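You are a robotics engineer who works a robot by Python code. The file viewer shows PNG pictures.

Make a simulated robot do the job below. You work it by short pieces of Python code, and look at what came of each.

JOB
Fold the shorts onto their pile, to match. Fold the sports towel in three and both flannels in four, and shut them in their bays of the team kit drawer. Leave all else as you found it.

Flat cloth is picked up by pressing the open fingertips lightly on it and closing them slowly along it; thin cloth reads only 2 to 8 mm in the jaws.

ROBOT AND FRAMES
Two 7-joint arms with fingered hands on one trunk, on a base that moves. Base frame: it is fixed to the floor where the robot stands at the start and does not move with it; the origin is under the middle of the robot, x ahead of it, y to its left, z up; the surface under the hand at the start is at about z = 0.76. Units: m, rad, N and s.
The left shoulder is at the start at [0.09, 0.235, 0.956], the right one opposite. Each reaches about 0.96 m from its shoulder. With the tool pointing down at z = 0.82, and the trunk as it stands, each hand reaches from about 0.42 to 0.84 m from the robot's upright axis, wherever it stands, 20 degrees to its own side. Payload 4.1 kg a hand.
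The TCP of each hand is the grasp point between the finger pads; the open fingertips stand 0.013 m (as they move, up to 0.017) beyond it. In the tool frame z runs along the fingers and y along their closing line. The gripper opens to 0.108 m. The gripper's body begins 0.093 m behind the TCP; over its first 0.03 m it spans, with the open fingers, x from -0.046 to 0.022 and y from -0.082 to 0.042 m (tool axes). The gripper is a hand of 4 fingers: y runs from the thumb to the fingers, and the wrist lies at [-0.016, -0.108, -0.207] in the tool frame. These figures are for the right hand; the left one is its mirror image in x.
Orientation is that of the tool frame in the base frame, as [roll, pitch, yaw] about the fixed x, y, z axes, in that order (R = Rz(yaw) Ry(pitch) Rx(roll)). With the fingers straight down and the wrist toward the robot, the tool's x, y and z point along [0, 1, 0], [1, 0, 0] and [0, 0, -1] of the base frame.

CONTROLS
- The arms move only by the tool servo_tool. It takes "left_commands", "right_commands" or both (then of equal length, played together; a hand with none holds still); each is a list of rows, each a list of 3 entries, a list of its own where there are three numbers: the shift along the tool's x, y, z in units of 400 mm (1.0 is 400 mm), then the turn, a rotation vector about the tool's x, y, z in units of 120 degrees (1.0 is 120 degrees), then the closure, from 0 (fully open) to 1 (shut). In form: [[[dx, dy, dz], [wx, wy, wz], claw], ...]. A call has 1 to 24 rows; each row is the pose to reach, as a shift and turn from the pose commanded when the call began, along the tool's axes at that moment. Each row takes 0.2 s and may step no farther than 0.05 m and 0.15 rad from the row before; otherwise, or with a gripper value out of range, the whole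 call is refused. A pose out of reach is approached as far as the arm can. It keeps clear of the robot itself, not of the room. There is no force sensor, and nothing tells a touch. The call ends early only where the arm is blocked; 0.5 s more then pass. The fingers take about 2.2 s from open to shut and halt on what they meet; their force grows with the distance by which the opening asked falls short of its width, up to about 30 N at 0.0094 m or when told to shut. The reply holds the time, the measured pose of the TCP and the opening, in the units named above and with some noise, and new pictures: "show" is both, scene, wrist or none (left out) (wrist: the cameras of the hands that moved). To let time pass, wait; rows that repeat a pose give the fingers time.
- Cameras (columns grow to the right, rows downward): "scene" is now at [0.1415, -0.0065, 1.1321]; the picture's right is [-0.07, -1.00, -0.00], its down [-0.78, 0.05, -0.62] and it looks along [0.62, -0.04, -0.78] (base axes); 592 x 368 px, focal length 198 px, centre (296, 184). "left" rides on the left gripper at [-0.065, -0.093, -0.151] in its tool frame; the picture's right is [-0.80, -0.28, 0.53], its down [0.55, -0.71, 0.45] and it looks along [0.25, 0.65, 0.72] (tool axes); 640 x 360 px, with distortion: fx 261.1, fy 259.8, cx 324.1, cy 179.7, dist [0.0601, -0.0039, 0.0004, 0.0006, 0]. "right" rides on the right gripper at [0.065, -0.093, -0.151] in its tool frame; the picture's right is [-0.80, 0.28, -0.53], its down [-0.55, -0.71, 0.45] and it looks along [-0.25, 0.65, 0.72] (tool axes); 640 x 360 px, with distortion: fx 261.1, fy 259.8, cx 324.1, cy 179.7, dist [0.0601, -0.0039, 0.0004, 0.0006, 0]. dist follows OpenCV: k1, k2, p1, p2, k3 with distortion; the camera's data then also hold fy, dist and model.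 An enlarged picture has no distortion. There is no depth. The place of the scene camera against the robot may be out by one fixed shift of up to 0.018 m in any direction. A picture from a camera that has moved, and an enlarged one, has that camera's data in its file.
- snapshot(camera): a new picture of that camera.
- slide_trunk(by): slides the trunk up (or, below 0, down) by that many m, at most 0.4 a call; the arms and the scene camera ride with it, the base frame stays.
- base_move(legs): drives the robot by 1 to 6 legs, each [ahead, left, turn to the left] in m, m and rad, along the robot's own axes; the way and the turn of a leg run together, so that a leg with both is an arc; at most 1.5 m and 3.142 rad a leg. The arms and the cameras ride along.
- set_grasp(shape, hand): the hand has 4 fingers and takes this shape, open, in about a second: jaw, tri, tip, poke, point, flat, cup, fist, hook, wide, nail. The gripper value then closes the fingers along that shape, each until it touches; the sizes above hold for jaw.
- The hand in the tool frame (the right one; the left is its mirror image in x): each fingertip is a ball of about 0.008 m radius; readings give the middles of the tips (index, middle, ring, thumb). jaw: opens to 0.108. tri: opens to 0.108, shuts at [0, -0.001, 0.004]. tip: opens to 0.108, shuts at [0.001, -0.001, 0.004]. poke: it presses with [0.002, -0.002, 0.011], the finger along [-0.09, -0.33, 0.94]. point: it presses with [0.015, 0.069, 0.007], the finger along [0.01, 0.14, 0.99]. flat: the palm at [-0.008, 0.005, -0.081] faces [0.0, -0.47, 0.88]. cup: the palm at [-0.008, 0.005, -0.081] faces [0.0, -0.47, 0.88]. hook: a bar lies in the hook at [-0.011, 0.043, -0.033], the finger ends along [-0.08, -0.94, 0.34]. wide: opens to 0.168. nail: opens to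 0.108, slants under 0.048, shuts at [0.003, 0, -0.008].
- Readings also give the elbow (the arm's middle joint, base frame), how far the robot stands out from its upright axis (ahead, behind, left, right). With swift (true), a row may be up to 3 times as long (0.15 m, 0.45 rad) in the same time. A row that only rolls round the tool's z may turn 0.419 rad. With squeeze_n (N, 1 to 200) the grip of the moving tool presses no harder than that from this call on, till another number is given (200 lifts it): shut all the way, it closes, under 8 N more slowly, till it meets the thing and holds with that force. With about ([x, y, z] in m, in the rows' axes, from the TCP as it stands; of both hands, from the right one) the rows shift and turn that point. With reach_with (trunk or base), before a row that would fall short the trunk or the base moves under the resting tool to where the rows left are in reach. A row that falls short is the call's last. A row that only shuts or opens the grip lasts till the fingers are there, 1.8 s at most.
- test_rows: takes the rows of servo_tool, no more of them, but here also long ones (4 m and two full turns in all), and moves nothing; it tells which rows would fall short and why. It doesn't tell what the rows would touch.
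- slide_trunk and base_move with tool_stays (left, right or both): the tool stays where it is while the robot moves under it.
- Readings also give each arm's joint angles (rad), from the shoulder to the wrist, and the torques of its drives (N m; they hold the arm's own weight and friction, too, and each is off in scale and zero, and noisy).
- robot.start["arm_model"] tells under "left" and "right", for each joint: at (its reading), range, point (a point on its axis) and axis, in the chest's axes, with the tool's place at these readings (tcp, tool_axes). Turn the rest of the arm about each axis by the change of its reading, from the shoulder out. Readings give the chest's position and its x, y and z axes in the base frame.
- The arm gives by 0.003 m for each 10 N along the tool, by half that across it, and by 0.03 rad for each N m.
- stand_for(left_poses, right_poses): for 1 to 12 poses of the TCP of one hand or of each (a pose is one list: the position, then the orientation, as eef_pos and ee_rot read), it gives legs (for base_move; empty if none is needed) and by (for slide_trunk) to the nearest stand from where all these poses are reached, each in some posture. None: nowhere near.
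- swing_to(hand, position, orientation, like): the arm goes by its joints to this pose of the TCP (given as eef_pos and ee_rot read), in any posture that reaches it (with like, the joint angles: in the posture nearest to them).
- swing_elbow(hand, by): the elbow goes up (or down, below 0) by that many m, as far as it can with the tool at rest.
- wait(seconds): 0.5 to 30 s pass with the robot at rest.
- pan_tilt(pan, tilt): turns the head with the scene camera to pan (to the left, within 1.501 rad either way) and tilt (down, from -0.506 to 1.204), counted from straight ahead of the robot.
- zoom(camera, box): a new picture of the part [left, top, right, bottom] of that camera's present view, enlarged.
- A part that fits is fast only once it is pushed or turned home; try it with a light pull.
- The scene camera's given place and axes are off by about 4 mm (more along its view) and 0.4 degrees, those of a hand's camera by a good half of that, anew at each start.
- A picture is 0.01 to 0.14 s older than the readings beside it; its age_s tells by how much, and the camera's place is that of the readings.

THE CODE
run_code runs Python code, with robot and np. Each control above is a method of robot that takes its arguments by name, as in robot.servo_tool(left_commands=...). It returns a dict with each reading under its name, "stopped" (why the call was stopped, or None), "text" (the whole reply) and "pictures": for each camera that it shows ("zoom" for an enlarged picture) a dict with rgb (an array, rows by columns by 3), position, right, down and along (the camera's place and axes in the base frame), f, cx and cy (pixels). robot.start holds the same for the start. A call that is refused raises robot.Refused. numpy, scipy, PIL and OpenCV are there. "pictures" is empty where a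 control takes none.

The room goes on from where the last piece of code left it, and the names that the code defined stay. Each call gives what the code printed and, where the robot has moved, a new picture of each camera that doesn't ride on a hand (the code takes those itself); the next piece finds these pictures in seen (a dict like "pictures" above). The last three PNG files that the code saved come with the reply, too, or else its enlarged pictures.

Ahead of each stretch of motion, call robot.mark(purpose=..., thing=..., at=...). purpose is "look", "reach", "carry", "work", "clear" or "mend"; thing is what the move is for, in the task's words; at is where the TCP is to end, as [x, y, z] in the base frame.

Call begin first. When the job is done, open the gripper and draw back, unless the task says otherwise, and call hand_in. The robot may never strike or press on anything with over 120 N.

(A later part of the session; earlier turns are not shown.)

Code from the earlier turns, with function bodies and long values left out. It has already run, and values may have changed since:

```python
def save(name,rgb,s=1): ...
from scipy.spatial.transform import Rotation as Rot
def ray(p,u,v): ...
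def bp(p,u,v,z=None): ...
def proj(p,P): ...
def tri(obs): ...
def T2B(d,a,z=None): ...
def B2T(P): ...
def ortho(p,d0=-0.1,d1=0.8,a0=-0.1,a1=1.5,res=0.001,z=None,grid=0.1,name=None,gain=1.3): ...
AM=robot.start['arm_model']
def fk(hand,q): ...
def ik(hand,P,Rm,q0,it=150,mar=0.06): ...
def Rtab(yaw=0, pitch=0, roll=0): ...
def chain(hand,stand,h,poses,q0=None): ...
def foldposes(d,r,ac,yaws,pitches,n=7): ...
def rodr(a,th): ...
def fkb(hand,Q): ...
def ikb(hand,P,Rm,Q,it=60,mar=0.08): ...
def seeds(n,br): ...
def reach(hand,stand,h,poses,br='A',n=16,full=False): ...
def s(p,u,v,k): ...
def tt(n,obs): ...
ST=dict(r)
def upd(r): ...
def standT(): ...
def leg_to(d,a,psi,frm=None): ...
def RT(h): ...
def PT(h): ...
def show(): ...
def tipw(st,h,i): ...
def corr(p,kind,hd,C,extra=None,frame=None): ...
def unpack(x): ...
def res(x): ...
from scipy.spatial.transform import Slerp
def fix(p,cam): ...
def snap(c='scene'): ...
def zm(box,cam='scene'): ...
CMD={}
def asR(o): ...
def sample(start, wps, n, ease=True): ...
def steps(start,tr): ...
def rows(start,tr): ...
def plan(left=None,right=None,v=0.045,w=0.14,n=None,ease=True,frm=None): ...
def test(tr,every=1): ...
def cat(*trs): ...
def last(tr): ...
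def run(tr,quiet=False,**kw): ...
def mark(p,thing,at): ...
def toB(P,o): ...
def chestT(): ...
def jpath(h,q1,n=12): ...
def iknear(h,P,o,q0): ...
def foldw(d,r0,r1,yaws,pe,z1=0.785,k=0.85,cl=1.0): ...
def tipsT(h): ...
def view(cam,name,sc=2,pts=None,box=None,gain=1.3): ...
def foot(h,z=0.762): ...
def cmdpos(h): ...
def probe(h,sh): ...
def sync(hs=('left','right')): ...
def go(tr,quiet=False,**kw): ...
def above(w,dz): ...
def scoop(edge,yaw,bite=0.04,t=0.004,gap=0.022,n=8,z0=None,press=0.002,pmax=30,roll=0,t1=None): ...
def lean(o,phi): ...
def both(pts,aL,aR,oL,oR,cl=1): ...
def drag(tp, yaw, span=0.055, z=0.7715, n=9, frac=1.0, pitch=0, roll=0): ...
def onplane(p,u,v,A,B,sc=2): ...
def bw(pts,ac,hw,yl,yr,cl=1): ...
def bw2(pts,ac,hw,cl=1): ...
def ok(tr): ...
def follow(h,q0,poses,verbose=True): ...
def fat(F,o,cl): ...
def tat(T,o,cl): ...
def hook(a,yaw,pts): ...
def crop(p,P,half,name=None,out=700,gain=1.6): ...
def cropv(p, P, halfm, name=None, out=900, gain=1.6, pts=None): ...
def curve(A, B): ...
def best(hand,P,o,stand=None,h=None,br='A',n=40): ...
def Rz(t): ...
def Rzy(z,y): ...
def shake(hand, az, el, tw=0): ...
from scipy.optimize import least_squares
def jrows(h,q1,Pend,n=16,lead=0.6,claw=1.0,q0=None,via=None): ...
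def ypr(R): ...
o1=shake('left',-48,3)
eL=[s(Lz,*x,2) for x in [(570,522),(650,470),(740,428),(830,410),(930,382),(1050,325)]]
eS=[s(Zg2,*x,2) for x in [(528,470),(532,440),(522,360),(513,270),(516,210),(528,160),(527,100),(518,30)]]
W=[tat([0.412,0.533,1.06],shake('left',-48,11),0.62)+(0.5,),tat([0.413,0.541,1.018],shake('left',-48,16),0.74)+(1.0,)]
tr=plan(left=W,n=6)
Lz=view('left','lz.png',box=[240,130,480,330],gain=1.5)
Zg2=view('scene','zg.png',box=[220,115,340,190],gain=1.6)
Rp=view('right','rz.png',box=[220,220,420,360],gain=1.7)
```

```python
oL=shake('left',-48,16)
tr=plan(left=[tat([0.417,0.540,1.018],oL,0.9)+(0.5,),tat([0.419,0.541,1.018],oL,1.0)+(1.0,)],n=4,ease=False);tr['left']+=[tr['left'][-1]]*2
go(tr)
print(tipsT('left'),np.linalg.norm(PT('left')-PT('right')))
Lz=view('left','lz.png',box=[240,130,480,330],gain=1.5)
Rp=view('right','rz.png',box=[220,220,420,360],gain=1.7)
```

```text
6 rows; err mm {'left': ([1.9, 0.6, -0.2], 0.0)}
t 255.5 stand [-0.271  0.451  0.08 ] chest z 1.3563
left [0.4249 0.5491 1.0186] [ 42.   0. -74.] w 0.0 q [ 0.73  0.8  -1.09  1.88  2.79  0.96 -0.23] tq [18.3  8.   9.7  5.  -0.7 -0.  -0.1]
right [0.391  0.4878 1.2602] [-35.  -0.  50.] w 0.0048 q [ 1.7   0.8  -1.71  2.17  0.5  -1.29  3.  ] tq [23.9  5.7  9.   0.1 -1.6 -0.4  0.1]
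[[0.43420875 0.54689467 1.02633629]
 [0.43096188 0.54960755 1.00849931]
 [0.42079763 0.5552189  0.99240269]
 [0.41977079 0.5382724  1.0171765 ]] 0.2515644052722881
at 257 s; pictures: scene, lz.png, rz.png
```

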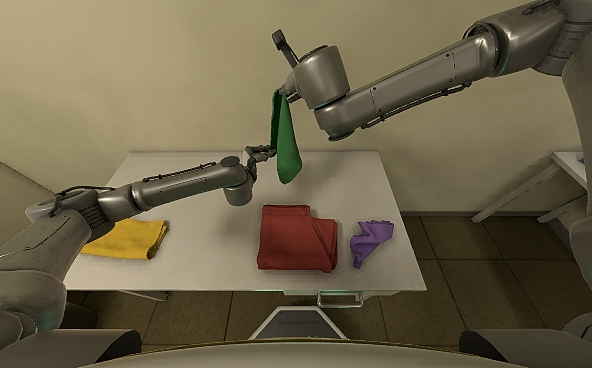

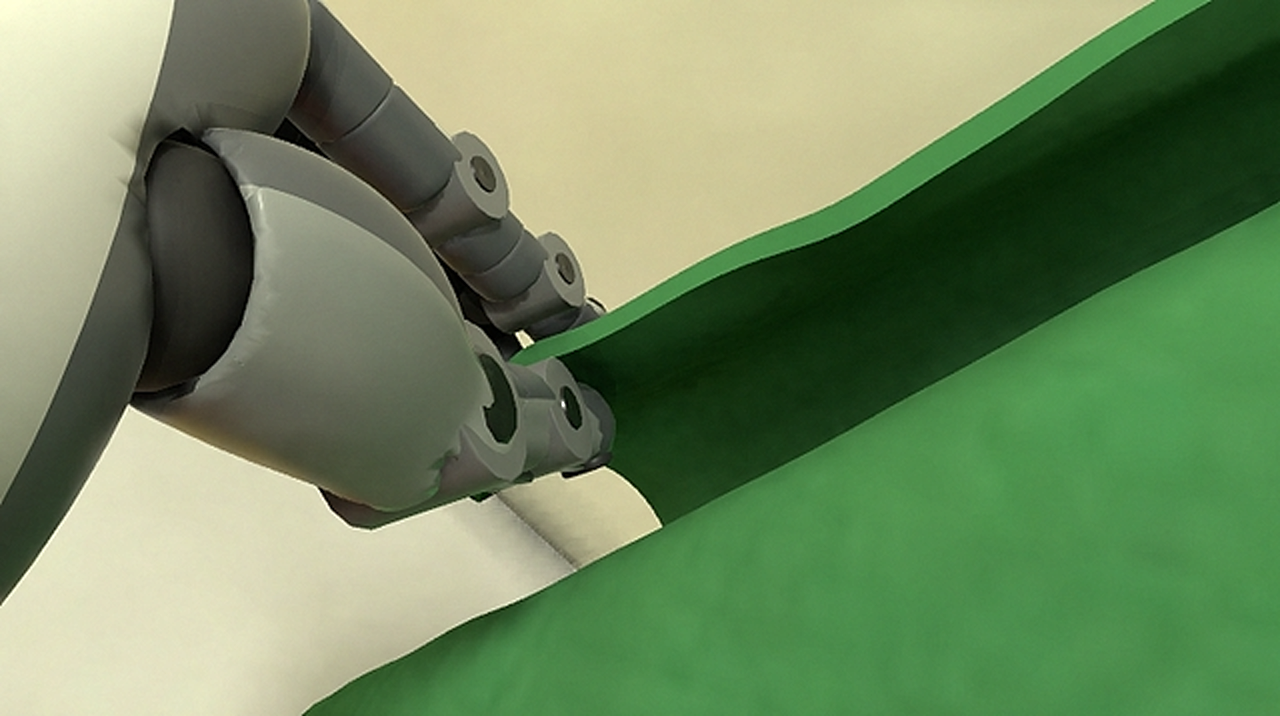

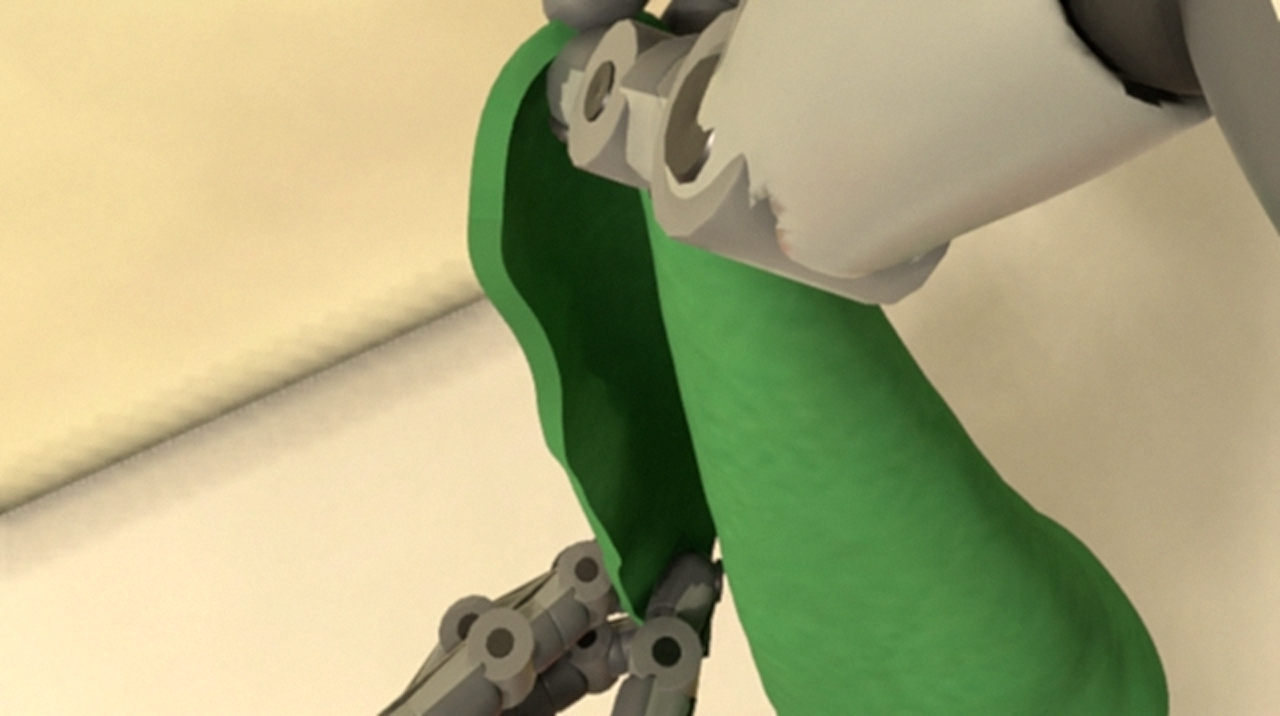

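```python
RP=[([-0.03,0.96,1.04],Rtab(-90,0,55)),([-0.03,0.73,0.86],Rtab(-90,0,50)),([-0.03,0.82,0.88],Rtab(-60,25,35)),([-0.03,0.91,0.795],Rtab(-25,42,5))]
LP=[([0.215,0.96,1.04],Rtab(-90,0,-20)),([0.215,0.73,0.86],Rtab(-90,-5,-15)),([0.215,0.82,0.88],Rtab(-95,15,-10)),([0.215,0.91,0.795],Rtab(-100,38,0))]
def comfort(hand,stand,h,poses):
    Q,e,pts=reach(hand,stand,h,poses,'A',n=20,full=True);rg=np.array(AM[hand]['range'])
    c=(((Q-rg.mean(1))/(np.ptp(rg,axis=1)/2))**4).sum(2)+np.where(e<0.002,0,100);i=c.argmin(1);k=np.arange(len(poses))
    return Q[k,i],c[k,i],pts[k,i]
for st,h in [((-0.35,1.1,-52),0.41),((-0.35,1.2,-62),0.41),((-0.30,1.25,-70),0.41),((-0.40,1.25,-58),0.41),((-0.35,1.2,-62),0.33),((-0.40,1.25,-58),0.33)]:
    print(st,h)
    for hand,PP in (('right',RP),('left',LP)):
        Q,c,pts=comfort(hand,st,h,PP)
        for k in range(4): print('  ',hand,np.round(Q[k],2),round(c[k],2),np.round(pts[k,3],2))
```

```text
(-0.35, 1.1, -52) 0.41
   right [-0.41 -0.14 -1.35  1.97 -1.25 -1.2   2.03] 1.18 [-0.51  1.06  1.  ]
   right [-0.13  0.09 -0.84  1.7  -0.85 -0.82  2.12] 0.57 [-0.52  0.91  0.97]
   right [ 0.04  0.32 -1.21  1.76 -1.05 -0.86  1.98] 0.42 [-0.55  0.82  0.98]
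   right [ 0.09  0.25 -1.39  1.39 -1.56 -0.81  2.03] 0.54 [-0.52  0.83  0.98]
   left [ 0.17  1.53 -0.45  2.16  1.79 -0.72 -0.1 ] 0.46 [0.21 1.38 1.33]
   left [ 0.68  0.81 -0.97  1.5   1.29 -0.8   0.05] 0.09 [0.21 1.14 1.16]
   left [ 0.27  0.97 -0.65  1.8   1.38 -0.57 -0.35] 0.11 [0.19 1.29 1.14]
   left [-0.11  0.56  0.01  1.51  1.92 -0.89 -1.55] 0.39 [0.03 1.33 1.03]
(-0.35, 1.2, -62) 0.41
   right [-0.15 -0.08 -1.27  2.04 -0.91 -1.24  1.9 ] 0.97 [-0.49  1.1   0.98]
   right [ 0.12  0.11 -0.85  1.55 -0.59 -0.74  2.02] 0.45 [-0.51  0.96  0.98]
   right [ 0.06  0.2  -0.99  1.65 -0.79 -0.53  1.64] 0.28 [-0.55  0.97  0.98]
   right [ 0.31  0.3  -1.45  1.33 -1.51 -0.67  2.18] 0.56 [-0.54  0.88  1.  ]
   left [ 0.03  1.46 -0.28  2.13  1.65 -0.75  0.08] 0.39 [0.24 1.4  1.3 ]
   left [ 0.64  0.77 -0.79  1.34  1.27 -0.85  0.02] 0.08 [0.2  1.14 1.15]
   left [ 0.44  1.12 -0.95  1.73  1.3  -0.27 -0.05] 0.08 [0.25 1.28 1.2 ]
   left [-0.11  0.47  0.14  1.51  1.78 -0.85 -1.46] 0.33 [0.04 1.35 1.01]
(-0.3, 1.25, -70) 0.41
   right [-0.11  0.   -1.22  2.14 -0.73 -1.19  1.77] 0.88 [-0.48  1.14  0.97]
   right [ 0.2   0.14 -0.85  1.51 -0.41 -0.66  1.88] 0.36 [-0.49  1.    0.98]
   right [ 0.08  0.2  -0.93  1.67 -0.48 -0.42  1.3 ] 0.22 [-0.53  1.04  0.98]
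   right [-0.16  0.07 -0.89  1.54  0.03 -0.01 -0.04] 0.31 [-0.52  1.14  0.97]
   left [-0.03  1.68 -0.45  2.26  1.44 -0.42  0.4 ] 0.54 [0.32 1.38 1.38]
   left [ 0.58  0.85 -0.82  1.44  1.17 -0.78  0.23] 0.06 [0.26 1.15 1.15]
   left [ 0.38  1.18 -1.09  1.71  0.3  -0.09  0.99] 0.06 [0.3  1.27 1.21]
   left [-0.22  0.38  0.19  1.64  1.67 -0.75 -1.38] 0.33 [0.07 1.37 1.  ]
(-0.4, 1.25, -58) 0.41
   right [ 0.04 -0.1  -1.13  1.96 -0.8  -1.28  1.95] 0.91 [-0.5   1.08  0.98]
   right [ 0.22  0.04 -0.69  1.39 -0.54 -0.68  1.97] 0.46 [-0.5   0.98  0.98]
   right [ 0.15  0.15 -0.87  1.53 -0.72 -0.5   1.61] 0.28 [-0.55  0.98  0.98]
   right [-0.17 -0.16 -0.67  1.42  0.05 -0.02 -0.21] 0.57 [-0.52  1.14  0.98]
   left [ 0.42  1.27 -0.49  1.86  1.67 -0.94 -0.01] 0.22 [0.2  1.4  1.26]
   left [ 0.91  0.47 -0.68  0.7   1.38 -0.96 -0.42] 0.18 [0.1  1.09 1.17]
   left [ 0.45  0.69 -0.41  1.39  1.35 -0.81 -0.52] 0.09 [0.12 1.27 1.1 ]
   left [ 0.16  0.38  0.21  1.23  1.65 -0.99 -1.5 ] 0.3 [0.01 1.32 1.01]
(-0.35, 1.2, -62) 0.33
   right [-0.09 -0.22 -1.29  2.17 -0.89 -1.45  1.72] 1.36 [-0.44  1.1   0.91]
   right [ 0.17  0.12 -0.85  1.78 -0.45 -0.97  1.87] 0.44 [-0.51  0.94  0.9 ]
   right [ 0.1   0.2  -1.    1.9  -0.56 -0.76  1.38] 0.3 [-0.55  0.96  0.9 ]
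   right [ 0.    0.22 -1.08  1.6  -1.34 -0.35  1.59] 0.31 [-0.57  0.99  0.89]
   left [-0.02  1.44  0.02  2.18  1.72 -0.97  0.15] 0.51 [0.24 1.41 1.22]
   left [ 0.72  0.91 -0.85  1.52  1.32 -0.89  0.17] 0.1 [0.24 1.16 1.12]
   left [ 0.39  1.19 -0.77  1.89  1.25 -0.43  0.07] 0.11 [0.25 1.3  1.14]
   left [-0.18  0.61  0.08  1.78  1.73 -0.72 -1.19] 0.29 [0.07 1.39 0.96]
(-0.4, 1.25, -58) 0.33
   right [ 0.24 -0.13 -1.16  2.1  -0.7  -1.58  1.91] 1.25 [-0.44  1.03  0.91]
   right [ 0.33  0.18 -0.84  1.64 -0.38 -0.96  2.01] 0.42 [-0.52  0.92  0.92]
   right [ 0.26  0.24 -0.97  1.78 -0.52 -0.76  1.53] 0.25 [-0.55  0.93  0.91]
   right [ 0.29  0.3  -1.22  1.51 -1.22 -0.55  1.79] 0.3 [-0.57  0.92  0.92]
   left [ 0.54  1.4  -0.51  1.92  1.8  -0.96  0.05] 0.29 [0.21 1.4  1.24]
   left [ 0.91  0.64 -0.76  1.03  1.39 -1.02 -0.16] 0.14 [0.15 1.13 1.12]
   left [ 0.51  0.88 -0.54  1.57  1.4  -0.76 -0.29] 0.08 [0.17 1.3  1.07]
   left [ 0.09  0.52  0.08  1.53  1.65 -0.87 -1.21] 0.22 [0.04 1.36 0.95]
at 257 s; pictures: none, as the robot has not moved
```

```python
F=(-0.38,1.22,-58)
def eq(P,o,Fs=None):
    Fs=F if Fs is None else Fs;c=standT();Rq=Rz(np.radians(c[2]-Fs[2]))
    return np.array([c[0],c[1],0])+Rq@(np.array(P,float)-[Fs[0],Fs[1],0]),Rq@asR(o)
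RP=[([-0.03,0.96,1.16],(-60,0,35)),([-0.03,0.96,1.04],(-60,0,35)),([-0.03,0.73,0.86],(-60,-5,30)),([-0.03,0.82,0.88],(-50,15,15)),([-0.03,0.91,0.795],(-40,35,5))]
LP=[([0.213,0.96,1.16],(-90,0,-25)),([0.213,0.96,1.04],(-90,0,-20)),([0.213,0.73,0.86],(-95,-5,-15)),([0.213,0.82,0.88],(-98,15,-10)),([0.213,0.91,0.795],(-100,38,0))]
for hand,PP in (('right',RP),('left',LP)):
    Q,c,pts=comfort(hand,F,0.41,[(P,asR(o)) for P,o in PP])
    for k in range(len(PP)): print('  ',hand,np.round(Q[k],2),round(c[k],2),np.round(pts[k,3],2))
    if hand=='left': qL=Q[0]
    else: qR=Q[0]
PR,RR=eq(*RP[0]);PL,RL=eq(*LP[0]);print(np.round(PR,3),np.round(PL,3),ypr(RR),ypr(RL))
def jrows2(h,q1,Ps,lead=1.0,claw=1.0):
    c,Rc=chestT();q0=np.array(ST[h+'_joint angles'],float);out=[];qs=[];n=len(Ps)
    for k,(u,Pt) in enumerate(Ps):
        qr=q0+(q1-q0)*u;qr[5]=q0[5]+(q1[5]-q0[5])*u**lead
        def f(x):
            p,R,_,_=fkb(h,np.r_[x,qr[4:]][None]);return np.r_[(Rc@p[0]+c-Pt)*100,(x-qr[:4])*0.5]
        x=least_squares(f,qr[:4]).x;qq=np.r_[x,qr[4:]];p,R,_,_=fkb(h,qq[None]);out.append((Pt,Rc@R[0],claw));qs.append(qq)
    return out,np.array(qs)
def pairpath(PL1,PR1,n):
    L0_,R0_=CMD['left'][0],CMD['right'][0];m0,m1=(L0_+R0_)/2,(PL1+PR1)/2;v0,v1=L0_-R0_,PL1-PR1;l0,l1=np.linalg.norm(v0),np.linalg.norm(v1)
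    Ls,Rs=[],[]
    for k in range(1,n+1):
        u=k/n;u=u*u*(3-2*u)*0.6+u*0.4
        v=v0/l0*(1-u)+v1/l1*u;v/=np.linalg.norm(v);l=l0+(l1-l0)*min(1,u*4)-0.012*np.sin(np.pi*u);m=m0+(m1-m0)*u
        Ls.append((u,m+v*l/2));Rs.append((u,m-v*l/2))
    return Ls,Rs
Ls,Rs=pairpath(PL,PR,16)
lrows,qs=jrows2('left',qL,Ls,lead=0.7);lrows[-1]=(PL,RL,1.0)
sl=Slerp([0,1],Rot.from_matrix([CMD['right'][1],RR]))
rrows=[(P,sl(u).as_matrix(),1.0) for u,P in Rs]
print([ypr(x[1]).tolist() for x in lrows]);print(steps(CMD['left'],lrows),steps(CMD['right'],rrows))
trA={'left':lrows,'right':rrows}
trB={'left':[eq(P,o)+(1.0,) for P,o in LP[1:]],'right':[eq(P,o)+(1.0,) for P,o in RP[1:]]}
test(cat(trA,trB))
```

```text
right [ 1.05  0.27 -1.31  2.41  0.29 -1.81  2.21] 1.82 [-0.37  0.73  1.18]
   right [ 0.37  0.08 -1.18  2.19 -0.2  -1.58  1.57] 1.01 [-0.46  0.91  1.  ]
   right [ 0.5   0.35 -1.    1.61  0.22 -0.93  1.44] 0.19 [-0.51  0.81  1.04]
   right [ 0.35  0.25 -1.13  1.73 -0.35 -1.05  1.35] 0.28 [-0.52  0.88  1.  ]
   right [ 0.13  0.13 -1.21  1.32 -1.28 -0.76  1.8 ] 0.43 [-0.53  0.97  0.98]
   left [ 0.41  1.45 -0.3   1.98  1.93 -1.04  0.07] 0.39 [0.23 1.4  1.33]
   left [ 0.35  1.37 -0.51  1.98  1.69 -0.83  0.02] 0.27 [0.22 1.4  1.29]
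   left [ 0.81  0.59 -0.76  0.98  1.4  -0.96 -0.34] 0.13 [0.15 1.11 1.16]
   left [ 0.42  0.83 -0.56  1.52  1.46 -0.7  -0.49] 0.09 [0.17 1.28 1.12]
   left [ 0.05  0.5   0.04  1.36  1.82 -0.85 -1.5 ] 0.31 [0.04 1.34 1.02]
[0.134 0.61  1.16 ] [0.263 0.816 1.16 ] [-2.  0. 35.] [-32.   0. -25.]
[[36.0, 1.0, -75.0], [30.0, 2.0, -76.0], [25.0, 4.0, -76.0], [19.0, 6.0, -75.0], [14.0, 8.0, -73.0], [8.0, 10.0, -70.0], [2.0, 12.0, -66.0], [-4.0, 13.0, -61.0], [-10.0, 13.0, -56.0], [-15.0, 12.0, -50.0], [-20.0, 10.0, -44.0], [-24.0, 8.0, -39.0], [-27.0, 6.0, -34.0], [-30.0, 3.0, -30.0], [-31.0, 1.0, -27.0], [-32.0, 0.0, -25.0]]
(np.float64(0.029041235201787717), 0.12348336587974072) (np.float64(0.025083361101313175), 0.05119907505479287)
20 of 20 rows: every row is in reach
left fingertips at the last pose, as now bent (base frame): [[0.914, 0.32, 0.794], [0.93, 0.328, 0.794], [0.942, 0.341, 0.796], [0.915, 0.334, 0.784]]
right fingertips at the last pose, as now bent (base frame): [[0.732, 0.192, 0.798], [0.732, 0.174, 0.797], [0.726, 0.156, 0.796], [0.72, 0.186, 0.792]]
at 261 s; pictures: scene
```

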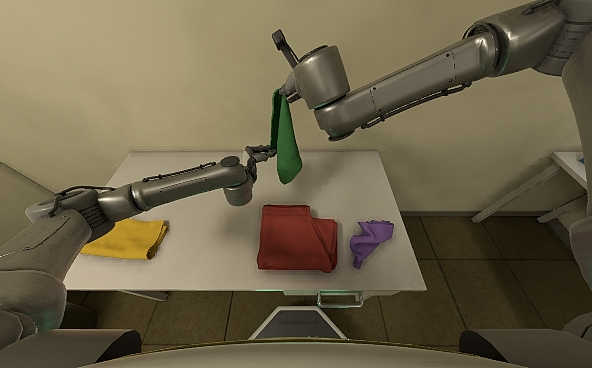

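```python
RP[0]=([-0.03,0.91,1.13],(-60,0,35));LP[0]=([0.213,0.91,1.13],(-90,0,-25))
qL=comfort('left',F,0.41,[(LP[0][0],asR(LP[0][1]))])[0][0]
PR,RR=eq(*RP[0]);PL,RL=eq(*LP[0])
Ls,Rs=pairpath(PL,PR,15)
lrows,qs=jrows2('left',qL,Ls,lead=0.7);lrows[-1]=(PL,RL,1.0)
sl=Slerp([0,1],Rot.from_matrix([CMD['right'][1],RR]))
rrows=[(P,sl(u).as_matrix(),1.0) for u,P in Rs]
print(steps(CMD['left'],lrows),steps(CMD['right'],rrows))
mark('carry','green flannel',[0.09,0.96,1.05])
go({'left':lrows,'right':rrows})
print(B2T(np.array(ST['right_elbow'])),B2T(np.array(ST['left_elbow'])))
Zg2=view('scene','zg.png',box=[80,80,360,280],gain=1.5)
Lz=view('left','lz.png',gain=1.4)
Rp=view('right','rz.png',gain=1.5)
```

```text
(np.float64(0.026607068804318925), 0.1300804002352994) (np.float64(0.024184228745554596), 0.05475376349749266)
15 rows; err mm {'left': ([0.6, -0.3, -0.1], 0.2), 'right': ([0.3, -2.0, 0.4], 0.2)}
t 265.8 stand [-0.271  0.451  0.08 ] chest z 1.3576
left [0.3059 0.7897 1.1299] [-32.   0. -25.] w 0.0 q [ 0.8   1.49 -0.84  1.92  1.99 -0.81  0.02] tq [14.7 13.9 10.6  0.1 -0.4  1.  -0.1]
right [0.1771 0.5816 1.1304] [-2. -0. 35.] w 0.0048 q [ 1.34  0.52 -1.62  2.4   0.3  -1.46  2.54] tq [20.   3.2  7.5  4.  -1.8 -0.2  0.2]
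[0.19226526 0.13886177 1.3065    ] [-0.05502838  1.04531401  1.3714    ]
at 267 s; pictures: scene, zg.png, lz.png, rz.png
```

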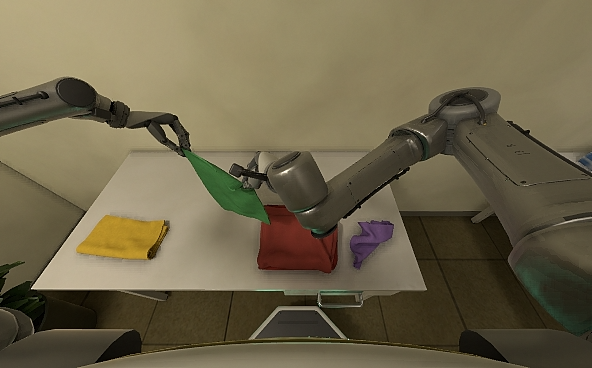

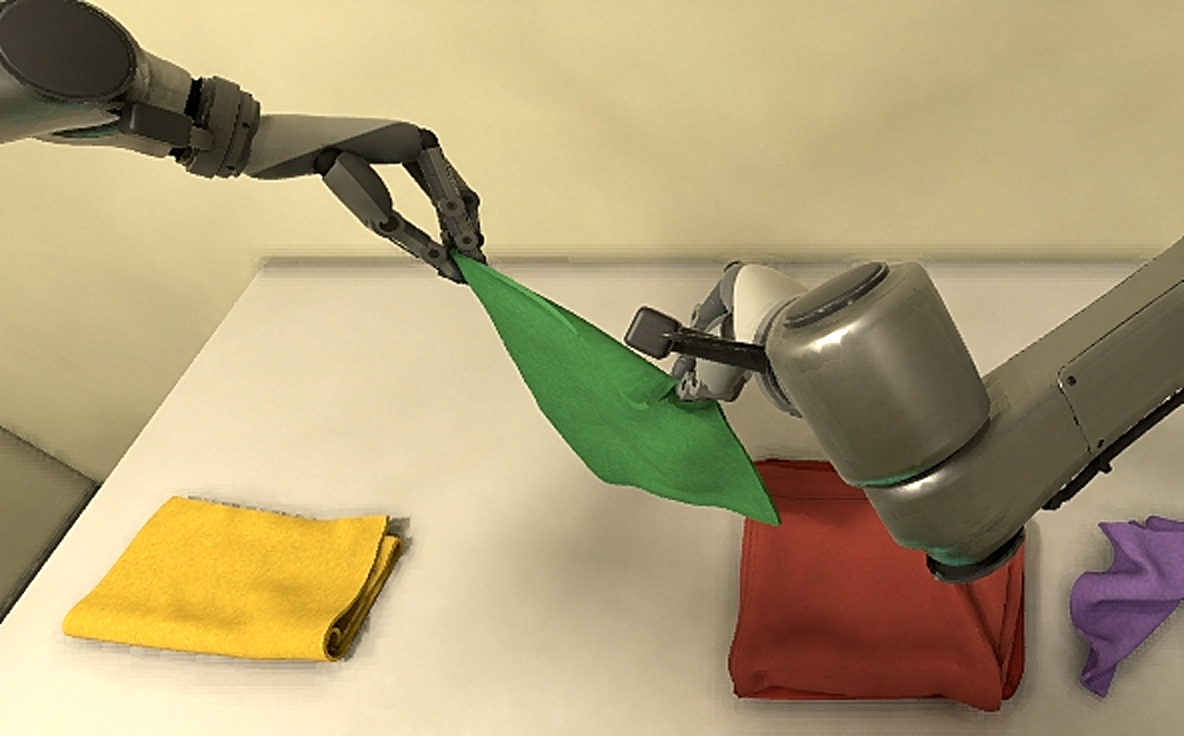

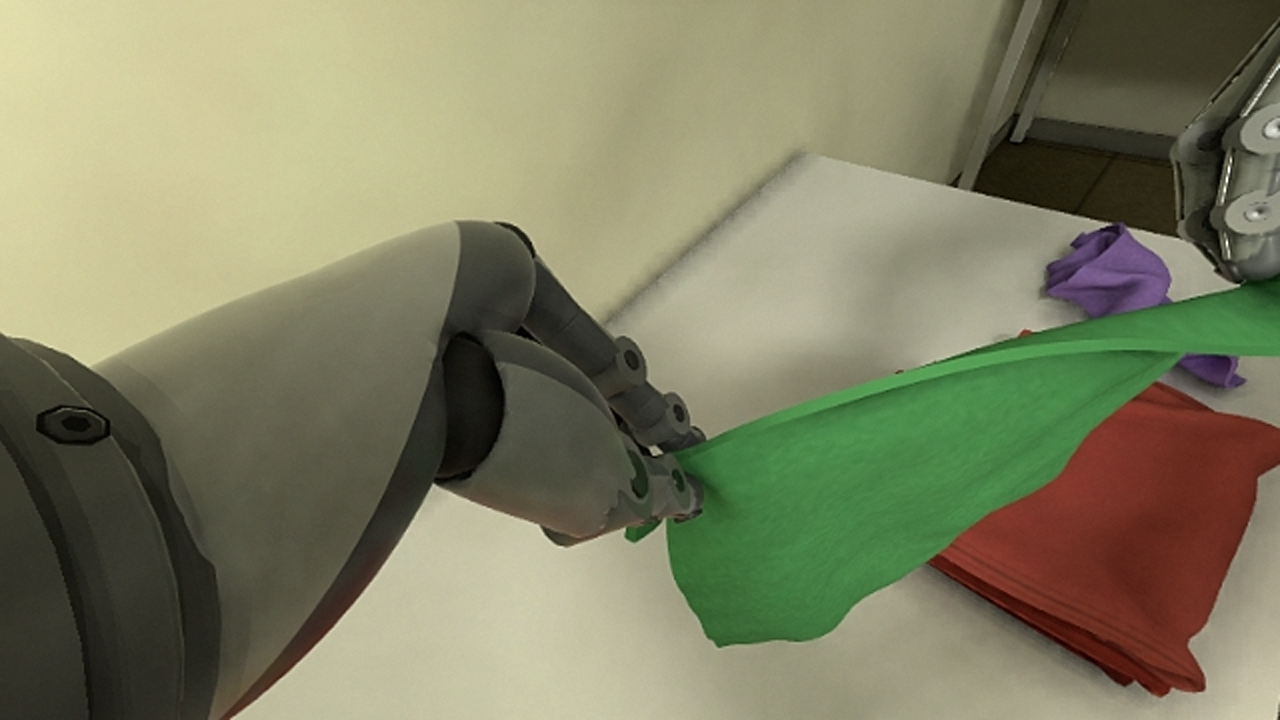

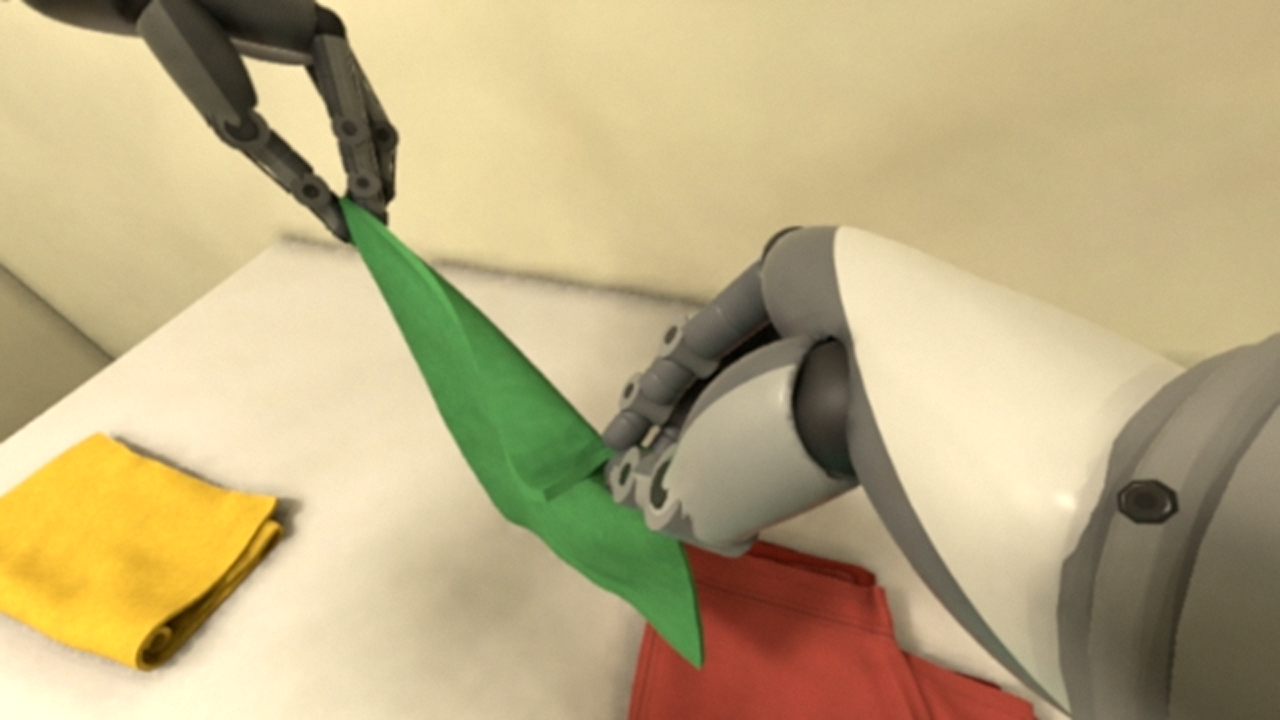

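```python
tt('Qtip',[s(Rp,545,497,2),s(Zg2,643,410,2)])
tt('bottomR',[s(Rp,700,667,2),s(Zg2,778,524,2)])
tt('bottomL',[s(Rp,510,521,2),s(Zg2,607,483,2),s(Lz,718,646,2)])
print(tipsT('right'),tipsT('left'))
Rq=view('right','rz.png',box=[160,80,380,340],gain=1.3)
Zq=view('scene','zg.png',box=[180,140,280,225],gain=1.6)
```

```text
Qtip [0.1631 0.6149 1.1202] [[np.float64(-1.5), np.float64(-0.4)], [np.float64(0.8), np.float64(0.1)]]
bottomR [0.1736 0.5469 0.9195] [[np.float64(1.7), np.float64(-0.7)], [np.float64(-1.0), np.float64(0.6)]]
bottomL [0.3058 0.7736 0.7623] [[np.float64(1.4), np.float64(-5.8)], [np.float64(2.7), np.float64(0.3)], [np.float64(3.8), np.float64(7.8)]]
[[0.18696171 0.59003475 1.13157642]
 [0.18581654 0.57540543 1.12147634]
 [0.18079675 0.5583     1.11456939]
 [0.17345928 0.5835066  1.13138185]] [[0.30278716 0.7790064  1.12951475]
 [0.31150788 0.79372064 1.12146428]
 [0.31974174 0.80992567 1.11813403]
 [0.2952745  0.79302698 1.12589215]]
at 267 s; pictures: rz.png, zg.png
```

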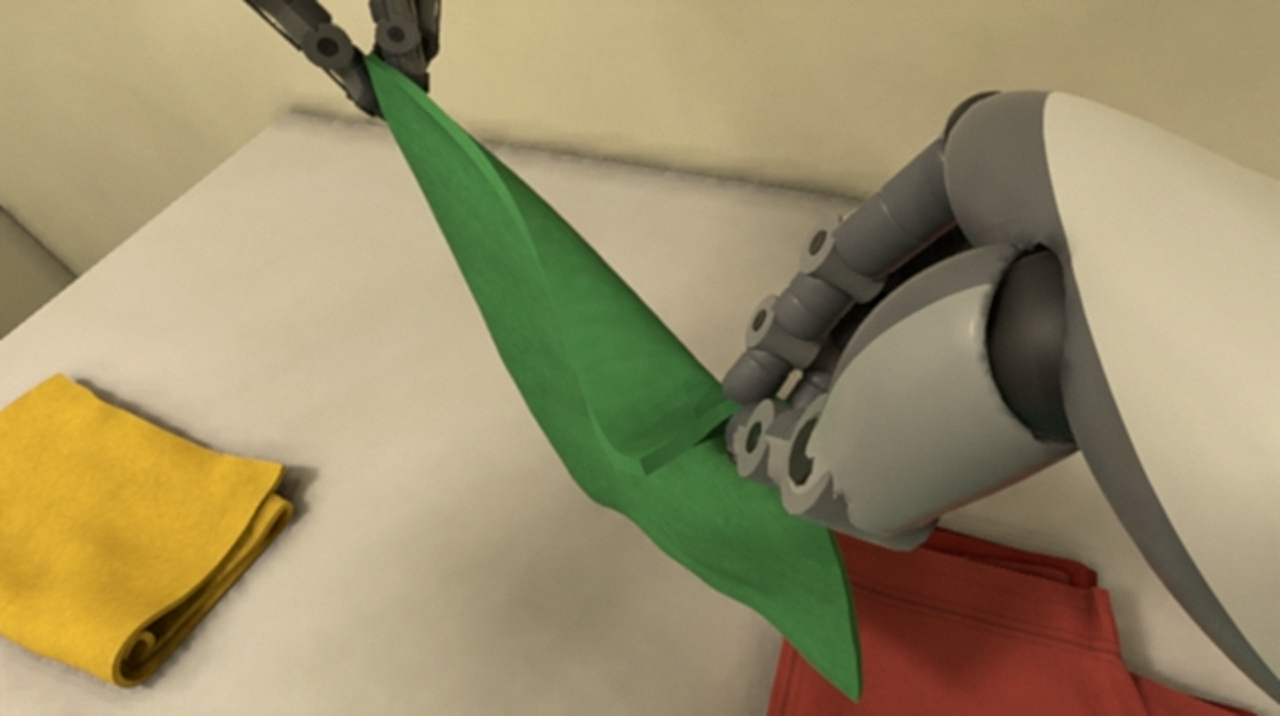

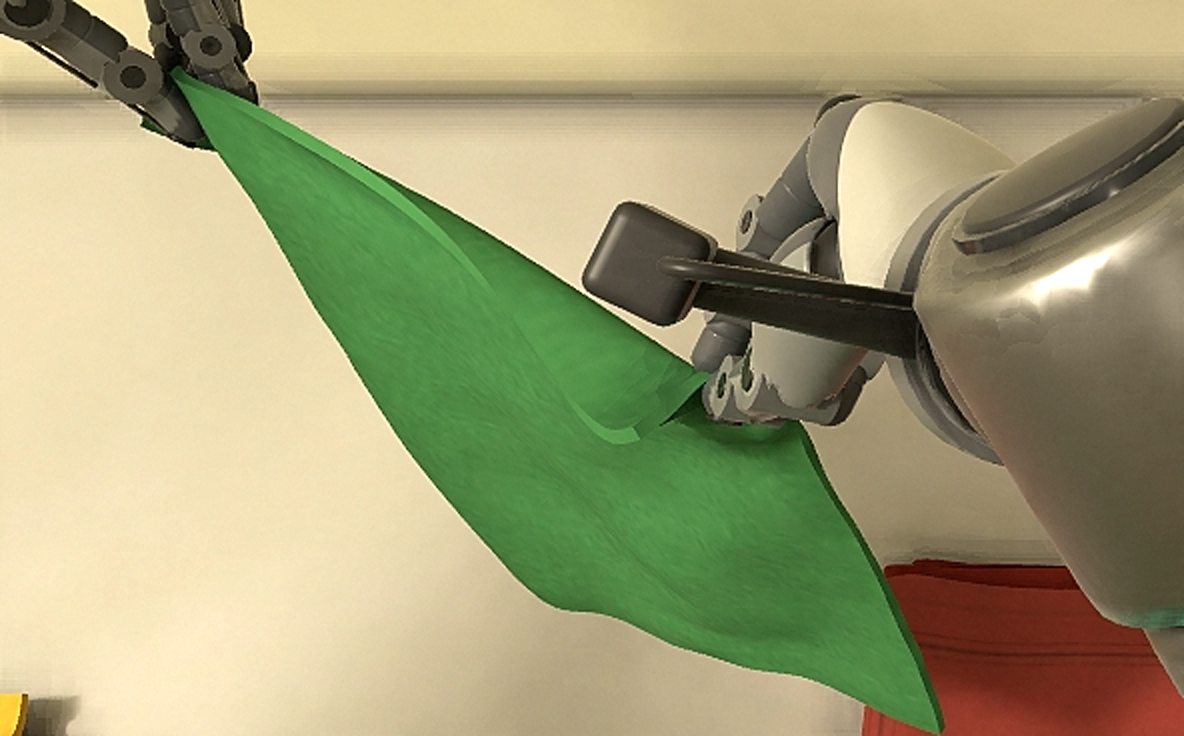

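```python
F=(-0.36,1.14,-56)
RP=[([-0.03,0.71,1.0],(-70,0,40)),([-0.03,0.92,0.86],(-65,10,35)),([-0.03,0.82,0.87],(-65,-5,35)),([-0.03,0.755,0.785],(-70,-20,35))]
LP=[([0.213,0.71,1.03],(-90,0,-25)),([0.213,0.92,0.86],(-90,10,-20)),([0.213,0.82,0.87],(-90,-5,-20)),([0.213,0.735,0.785],(-90,-20,-15))]
for hand,PP in (('right',RP),('left',LP)):
    Q,c,pts=comfort(hand,F,0.41,[(P,asR(o)) for P,o in PP])
    for k in range(len(PP)): print('  ',hand,np.round(Q[k],2),round(c[k],2),np.round(pts[k,3],2))
test({'left':[eq(P,o)+(1.0,) for P,o in LP],'right':[eq(P,o)+(1.0,) for P,o in RP]})
```

```text
right [ 0.32  0.32 -0.89  2.08 -0.07 -1.25  1.61] 0.51 [-0.51  0.78  1.01]
   right [-0.07  0.1  -1.21  1.73 -0.83 -0.95  1.76] 0.49 [-0.54  0.96  0.97]
   right [ 0.18  0.23 -1.09  1.88 -0.23 -1.11  1.66] 0.4 [-0.52  0.85  0.98]
   right [ 0.27  0.25 -0.98  1.61  0.13 -0.98  1.65] 0.28 [-0.5   0.81  0.99]
   left [ 0.79  0.95 -0.76  1.58  1.6  -0.96  0.08] 0.16 [0.24 1.15 1.23]
   left [ 0.07  1.02 -0.43  1.77  1.62 -0.69 -0.45] 0.17 [0.17 1.36 1.15]
   left [ 0.49  0.96 -0.78  1.62  1.42 -0.83 -0.03] 0.11 [0.21 1.23 1.17]
   left [ 0.75  0.57 -0.92  1.02  1.29 -1.01 -0.1 ] 0.14 [0.16 1.06 1.13]
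4 of 4 rows: every row is in reach
left fingertips at the last pose, as now bent (base frame): [[0.951, 0.209, 0.782], [0.966, 0.221, 0.777], [0.98, 0.233, 0.778], [0.95, 0.225, 0.785]]
right fingertips at the last pose, as now bent (base frame): [[0.759, 0.097, 0.783], [0.748, 0.087, 0.774], [0.733, 0.076, 0.768], [0.745, 0.098, 0.787]]
at 267 s; pictures: scene
```

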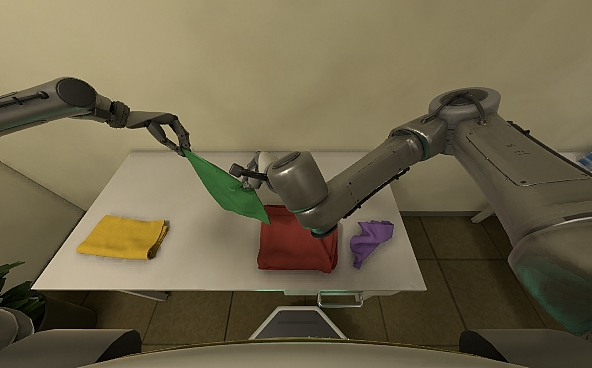

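```python
mark('carry','green flannel',[0.09,0.72,1.04])
r=robot.base_move(legs=[leg_to(*F)]);upd(r);print(r['stopped']);sync();show()
tr=plan(left=[([0.215,0.715,1.055],(-90,0,-25),1.0)],right=[([-0.025,0.715,1.025],(-72,0,40),1.0)],n=9)
go(tr)
print(B2T(np.array(ST['right_elbow'])),B2T(np.array(ST['left_elbow'])))
Zq=view('scene','zg.png',box=[130,110,400,290],gain=1.5)
Lz=view('left','lz.png',gain=1.4)
Rp=view('right','rz.png',gain=1.4)
```

```text
None
t 272.0 stand [ -0.336   1.141 -56.987] chest z 1.3587
left [0.2611 0.8413 1.1291] [-89.  -0. -25.] w 0.0 q [ 0.8   1.49 -0.85  1.92  1.98 -0.81  0.02] tq [14.9 14.  10.7 -0.2 -0.4  0.8 -0. ]
right [0.0155 0.8387 1.1313] [-59.  -0.  35.] w 0.0048 q [ 1.34  0.52 -1.62  2.4   0.3  -1.46  2.54] tq [19.8  4.4  7.8  4.3 -1.7 -0.1  0.1]
9 rows; err mm {'left': ([0.6, -0.0, -0.9], 0.6), 'right': ([-0.4, -0.0, 1.0], 0.3)}
t 275.4 stand [ -0.336   1.141 -56.987] chest z 1.3586
left [0.2156 0.715  1.0541] [-90.   0. -25.] w 0.0 q [ 0.91  1.12 -0.99  1.74  1.69 -0.77  0.19] tq [19.6 11.8 10.6  1.9 -0.5  1.2 -0. ]
right [-0.0254  0.715   1.026 ] [-72.   0.  40.] w 0.0048 q [ 1.03  0.73 -1.68  2.21 -0.04 -1.25  2.6 ] tq [19.4  5.1  7.9  5.4 -1.6 -0.2  0.2]
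[-0.47089494  0.58177469  1.227     ] [0.28321931 1.16472754 1.2926    ]
at 277 s; pictures: scene, zg.png, lz.png, rz.png
```

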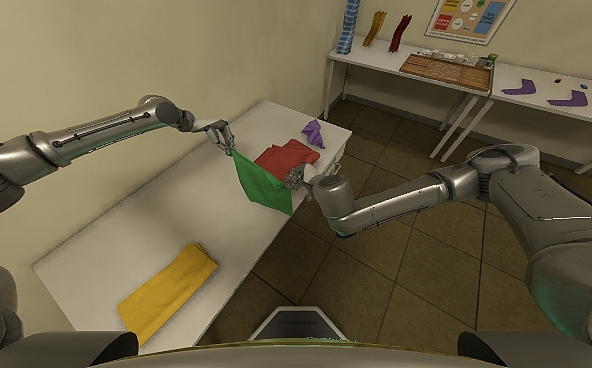

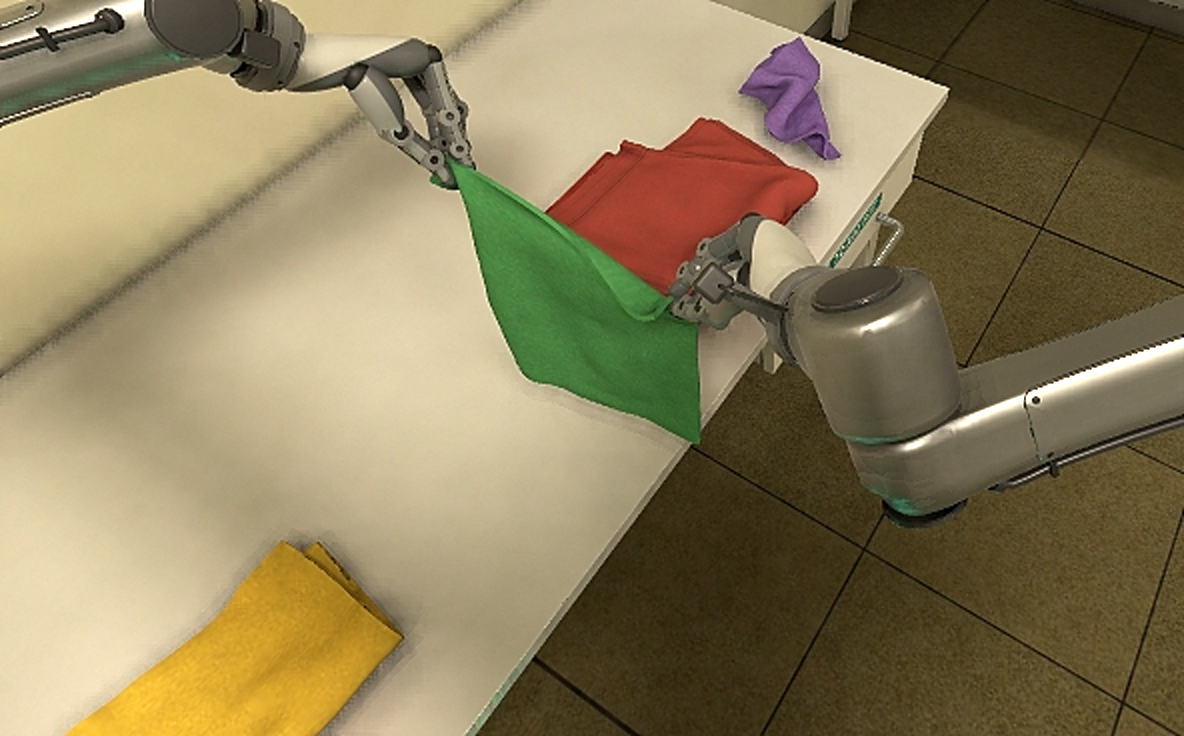

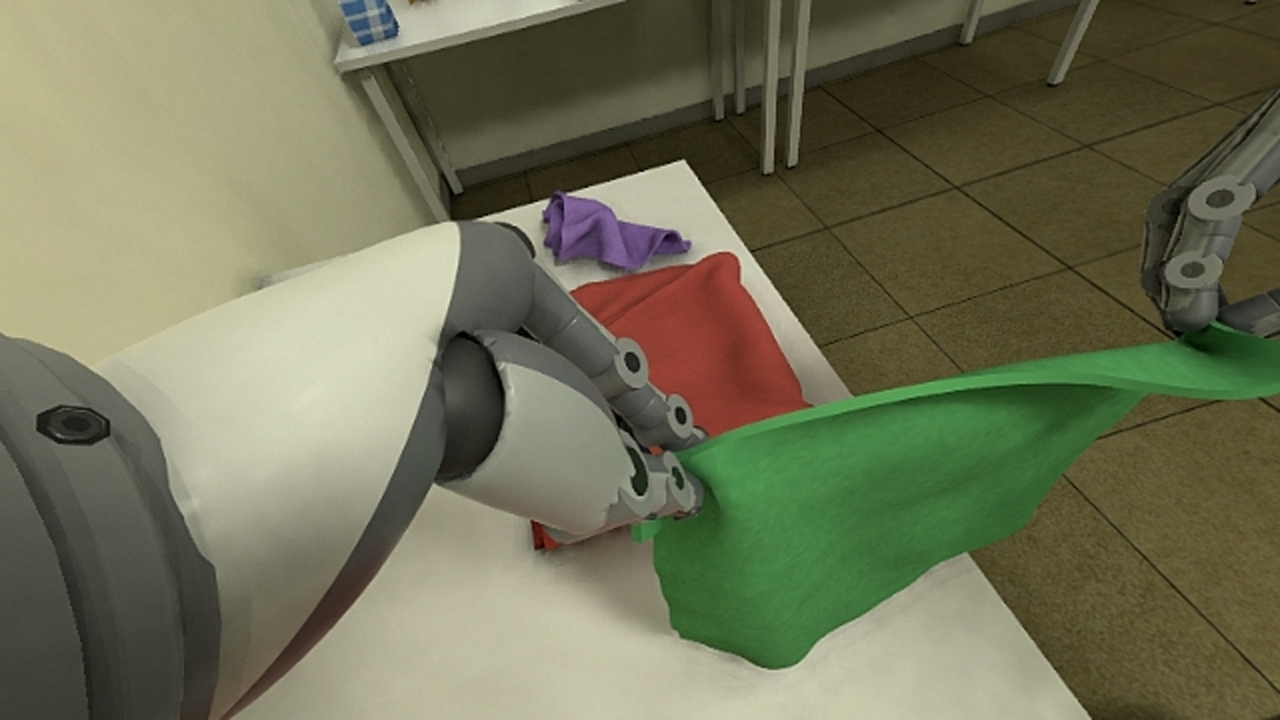

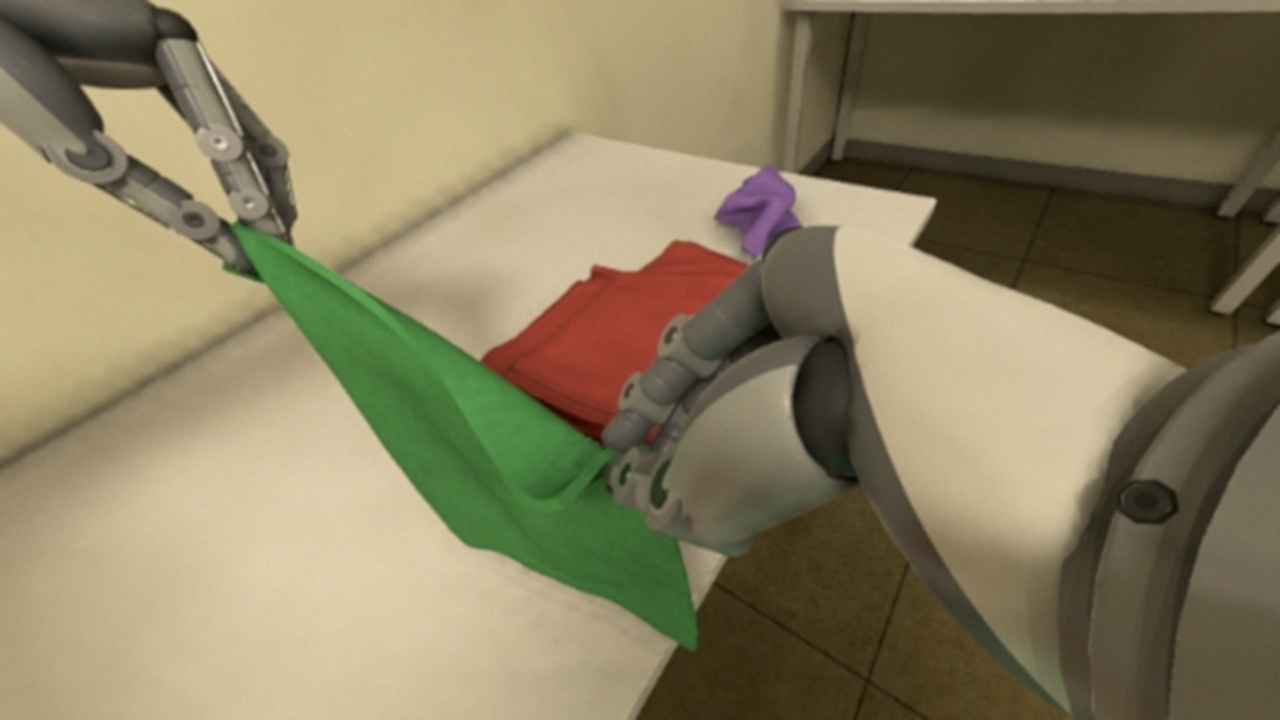

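```python
tt('bottomR',[s(Rp,696,651,2),s(Zq,699,444,2),s(Lz,1022,530,2)])
tt('bottomL bulge',[s(Rp,470,545,2),s(Zq,527,378,2),s(Lz,785,667,2)])
tt('Qtip',[s(Rp,560,508,2),s(Zq,658,320,2)])
eL=[s(Lz,*x,2) for x in [(680,636),(730,652),(775,667),(830,633),(900,590),(965,552),(1022,530)]]
eS=[s(Zq,*x,2) for x in [(500,320),(515,360),(527,378),(560,388),(600,404),(640,416),(670,432),(699,444)]]
E=curve(eL,eS)
for p_,pp in ((Zq,[(948,90),(690,442),(470,730)]),(Lz,[(684,160),(850,392),(1085,716)]),(Rp,[(936,198),(675,647),(630,716)])):
    print([np.round(B2T(bp(*s(p_,*x,2)))[:2],3).tolist() for x in pp])
```

```text
bottomR [-0.0307  0.7103  0.7971] [[np.float64(-2.4), np.float64(4.8)], [np.float64(2.3), np.float64(-2.5)], [np.float64(-1.0), np.float64(0.6)]]
bottomL bulge [0.1705 0.7406 0.7844] [[np.float64(-4.1), np.float64(2.0)], [np.float64(4.1), np.float64(-1.1)], [np.float64(-1.4), np.float64(1.7)]]
Qtip [-0.0175  0.7443  1.0344] [[np.float64(1.1), np.float64(1.7)], [np.float64(-0.5), np.float64(-0.7)]]
[0.2375 0.6354 0.5274] 0.2 71
[0.1954 0.6988 0.6793] 0.0 59
[0.1827 0.7494 0.8615] 0.1 8
[0.1237 0.7259 0.763 ] 0.0 70
[0.0616 0.7159 0.7698] 0.0 95
[-0.0058  0.703   0.7574] 0.0 133
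[-0.0306  0.7139  0.7979] 4.8 140
[[-0.003, 0.008], [-0.008, 0.704], [-0.004, 1.036]]
[[-0.007, -0.002], [-0.008, 0.53], [-0.005, 0.813]]
[[-0.002, -0.007], [-0.009, 0.701], [-0.006, 0.753]]
at 277 s; pictures: none, as the robot has not moved
```

```python
mark('work','green flannel, lay flat',[0.09,0.955,0.835])
LW=[([0.208,0.715,1.022],(-90,0,-25),1.0),([0.208,0.78,0.965],(-90,4,-25),1.0),([0.209,0.87,0.895],(-90,10,-22),1.0),([0.209,0.955,0.842],(-90,15,-20),1.0)]
RW=[([-0.033,0.715,0.994],(-72,0,40),1.0),([-0.033,0.775,0.940],(-72,3,40),1.0),([-0.034,0.858,0.875],(-70,8,40),1.0),([-0.034,0.938,0.828],(-68,12,40),1.0)]
T=[0.14,0.42,0.72,1.0]
tr=plan(left=[w+(t,) for w,t in zip(LW,T)],right=[w+(t,) for w,t in zip(RW,T)],n=16)
go(tr)
print(B2T(np.array(ST['right_elbow'])),B2T(np.array(ST['left_elbow'])))
Zq=view('scene','zg.png',box=[150,140,370,290],gain=1.5)
Lz=view('left','lz.png',gain=1.4)
Rp=view('right','rz.png',gain=1.4)
```

```text
16 rows; err mm {'left': ([1.2, 0.2, 0.4], 0.3), 'right': ([-0.5, 0.2, 0.4], 0.1)}
t 280.9 stand [ -0.336   1.141 -56.987] chest z 1.3595
left [0.2102 0.9552 0.8424] [-90.  15. -20.] w 0.0 q [ 0.04  1.2  -0.63  1.81  2.04 -0.39 -0.81] tq [ 8.6 16.3  8.5  4.5 -0.   0.6 -0.1]
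right [-0.0345  0.9382  0.8284] [-68.  12.  40.] w 0.0047 q [ 0.56  0.23 -1.96  1.67 -0.69 -1.43  2.67] tq [10.6 -3.5  4.6  7.7 -1.5 -0.3  0.1]
[-0.42370373  0.75738983  1.0331    ] [0.21640193 1.3706427  1.2041    ]
at 281 s; pictures: scene, zg.png, lz.png, rz.png
```

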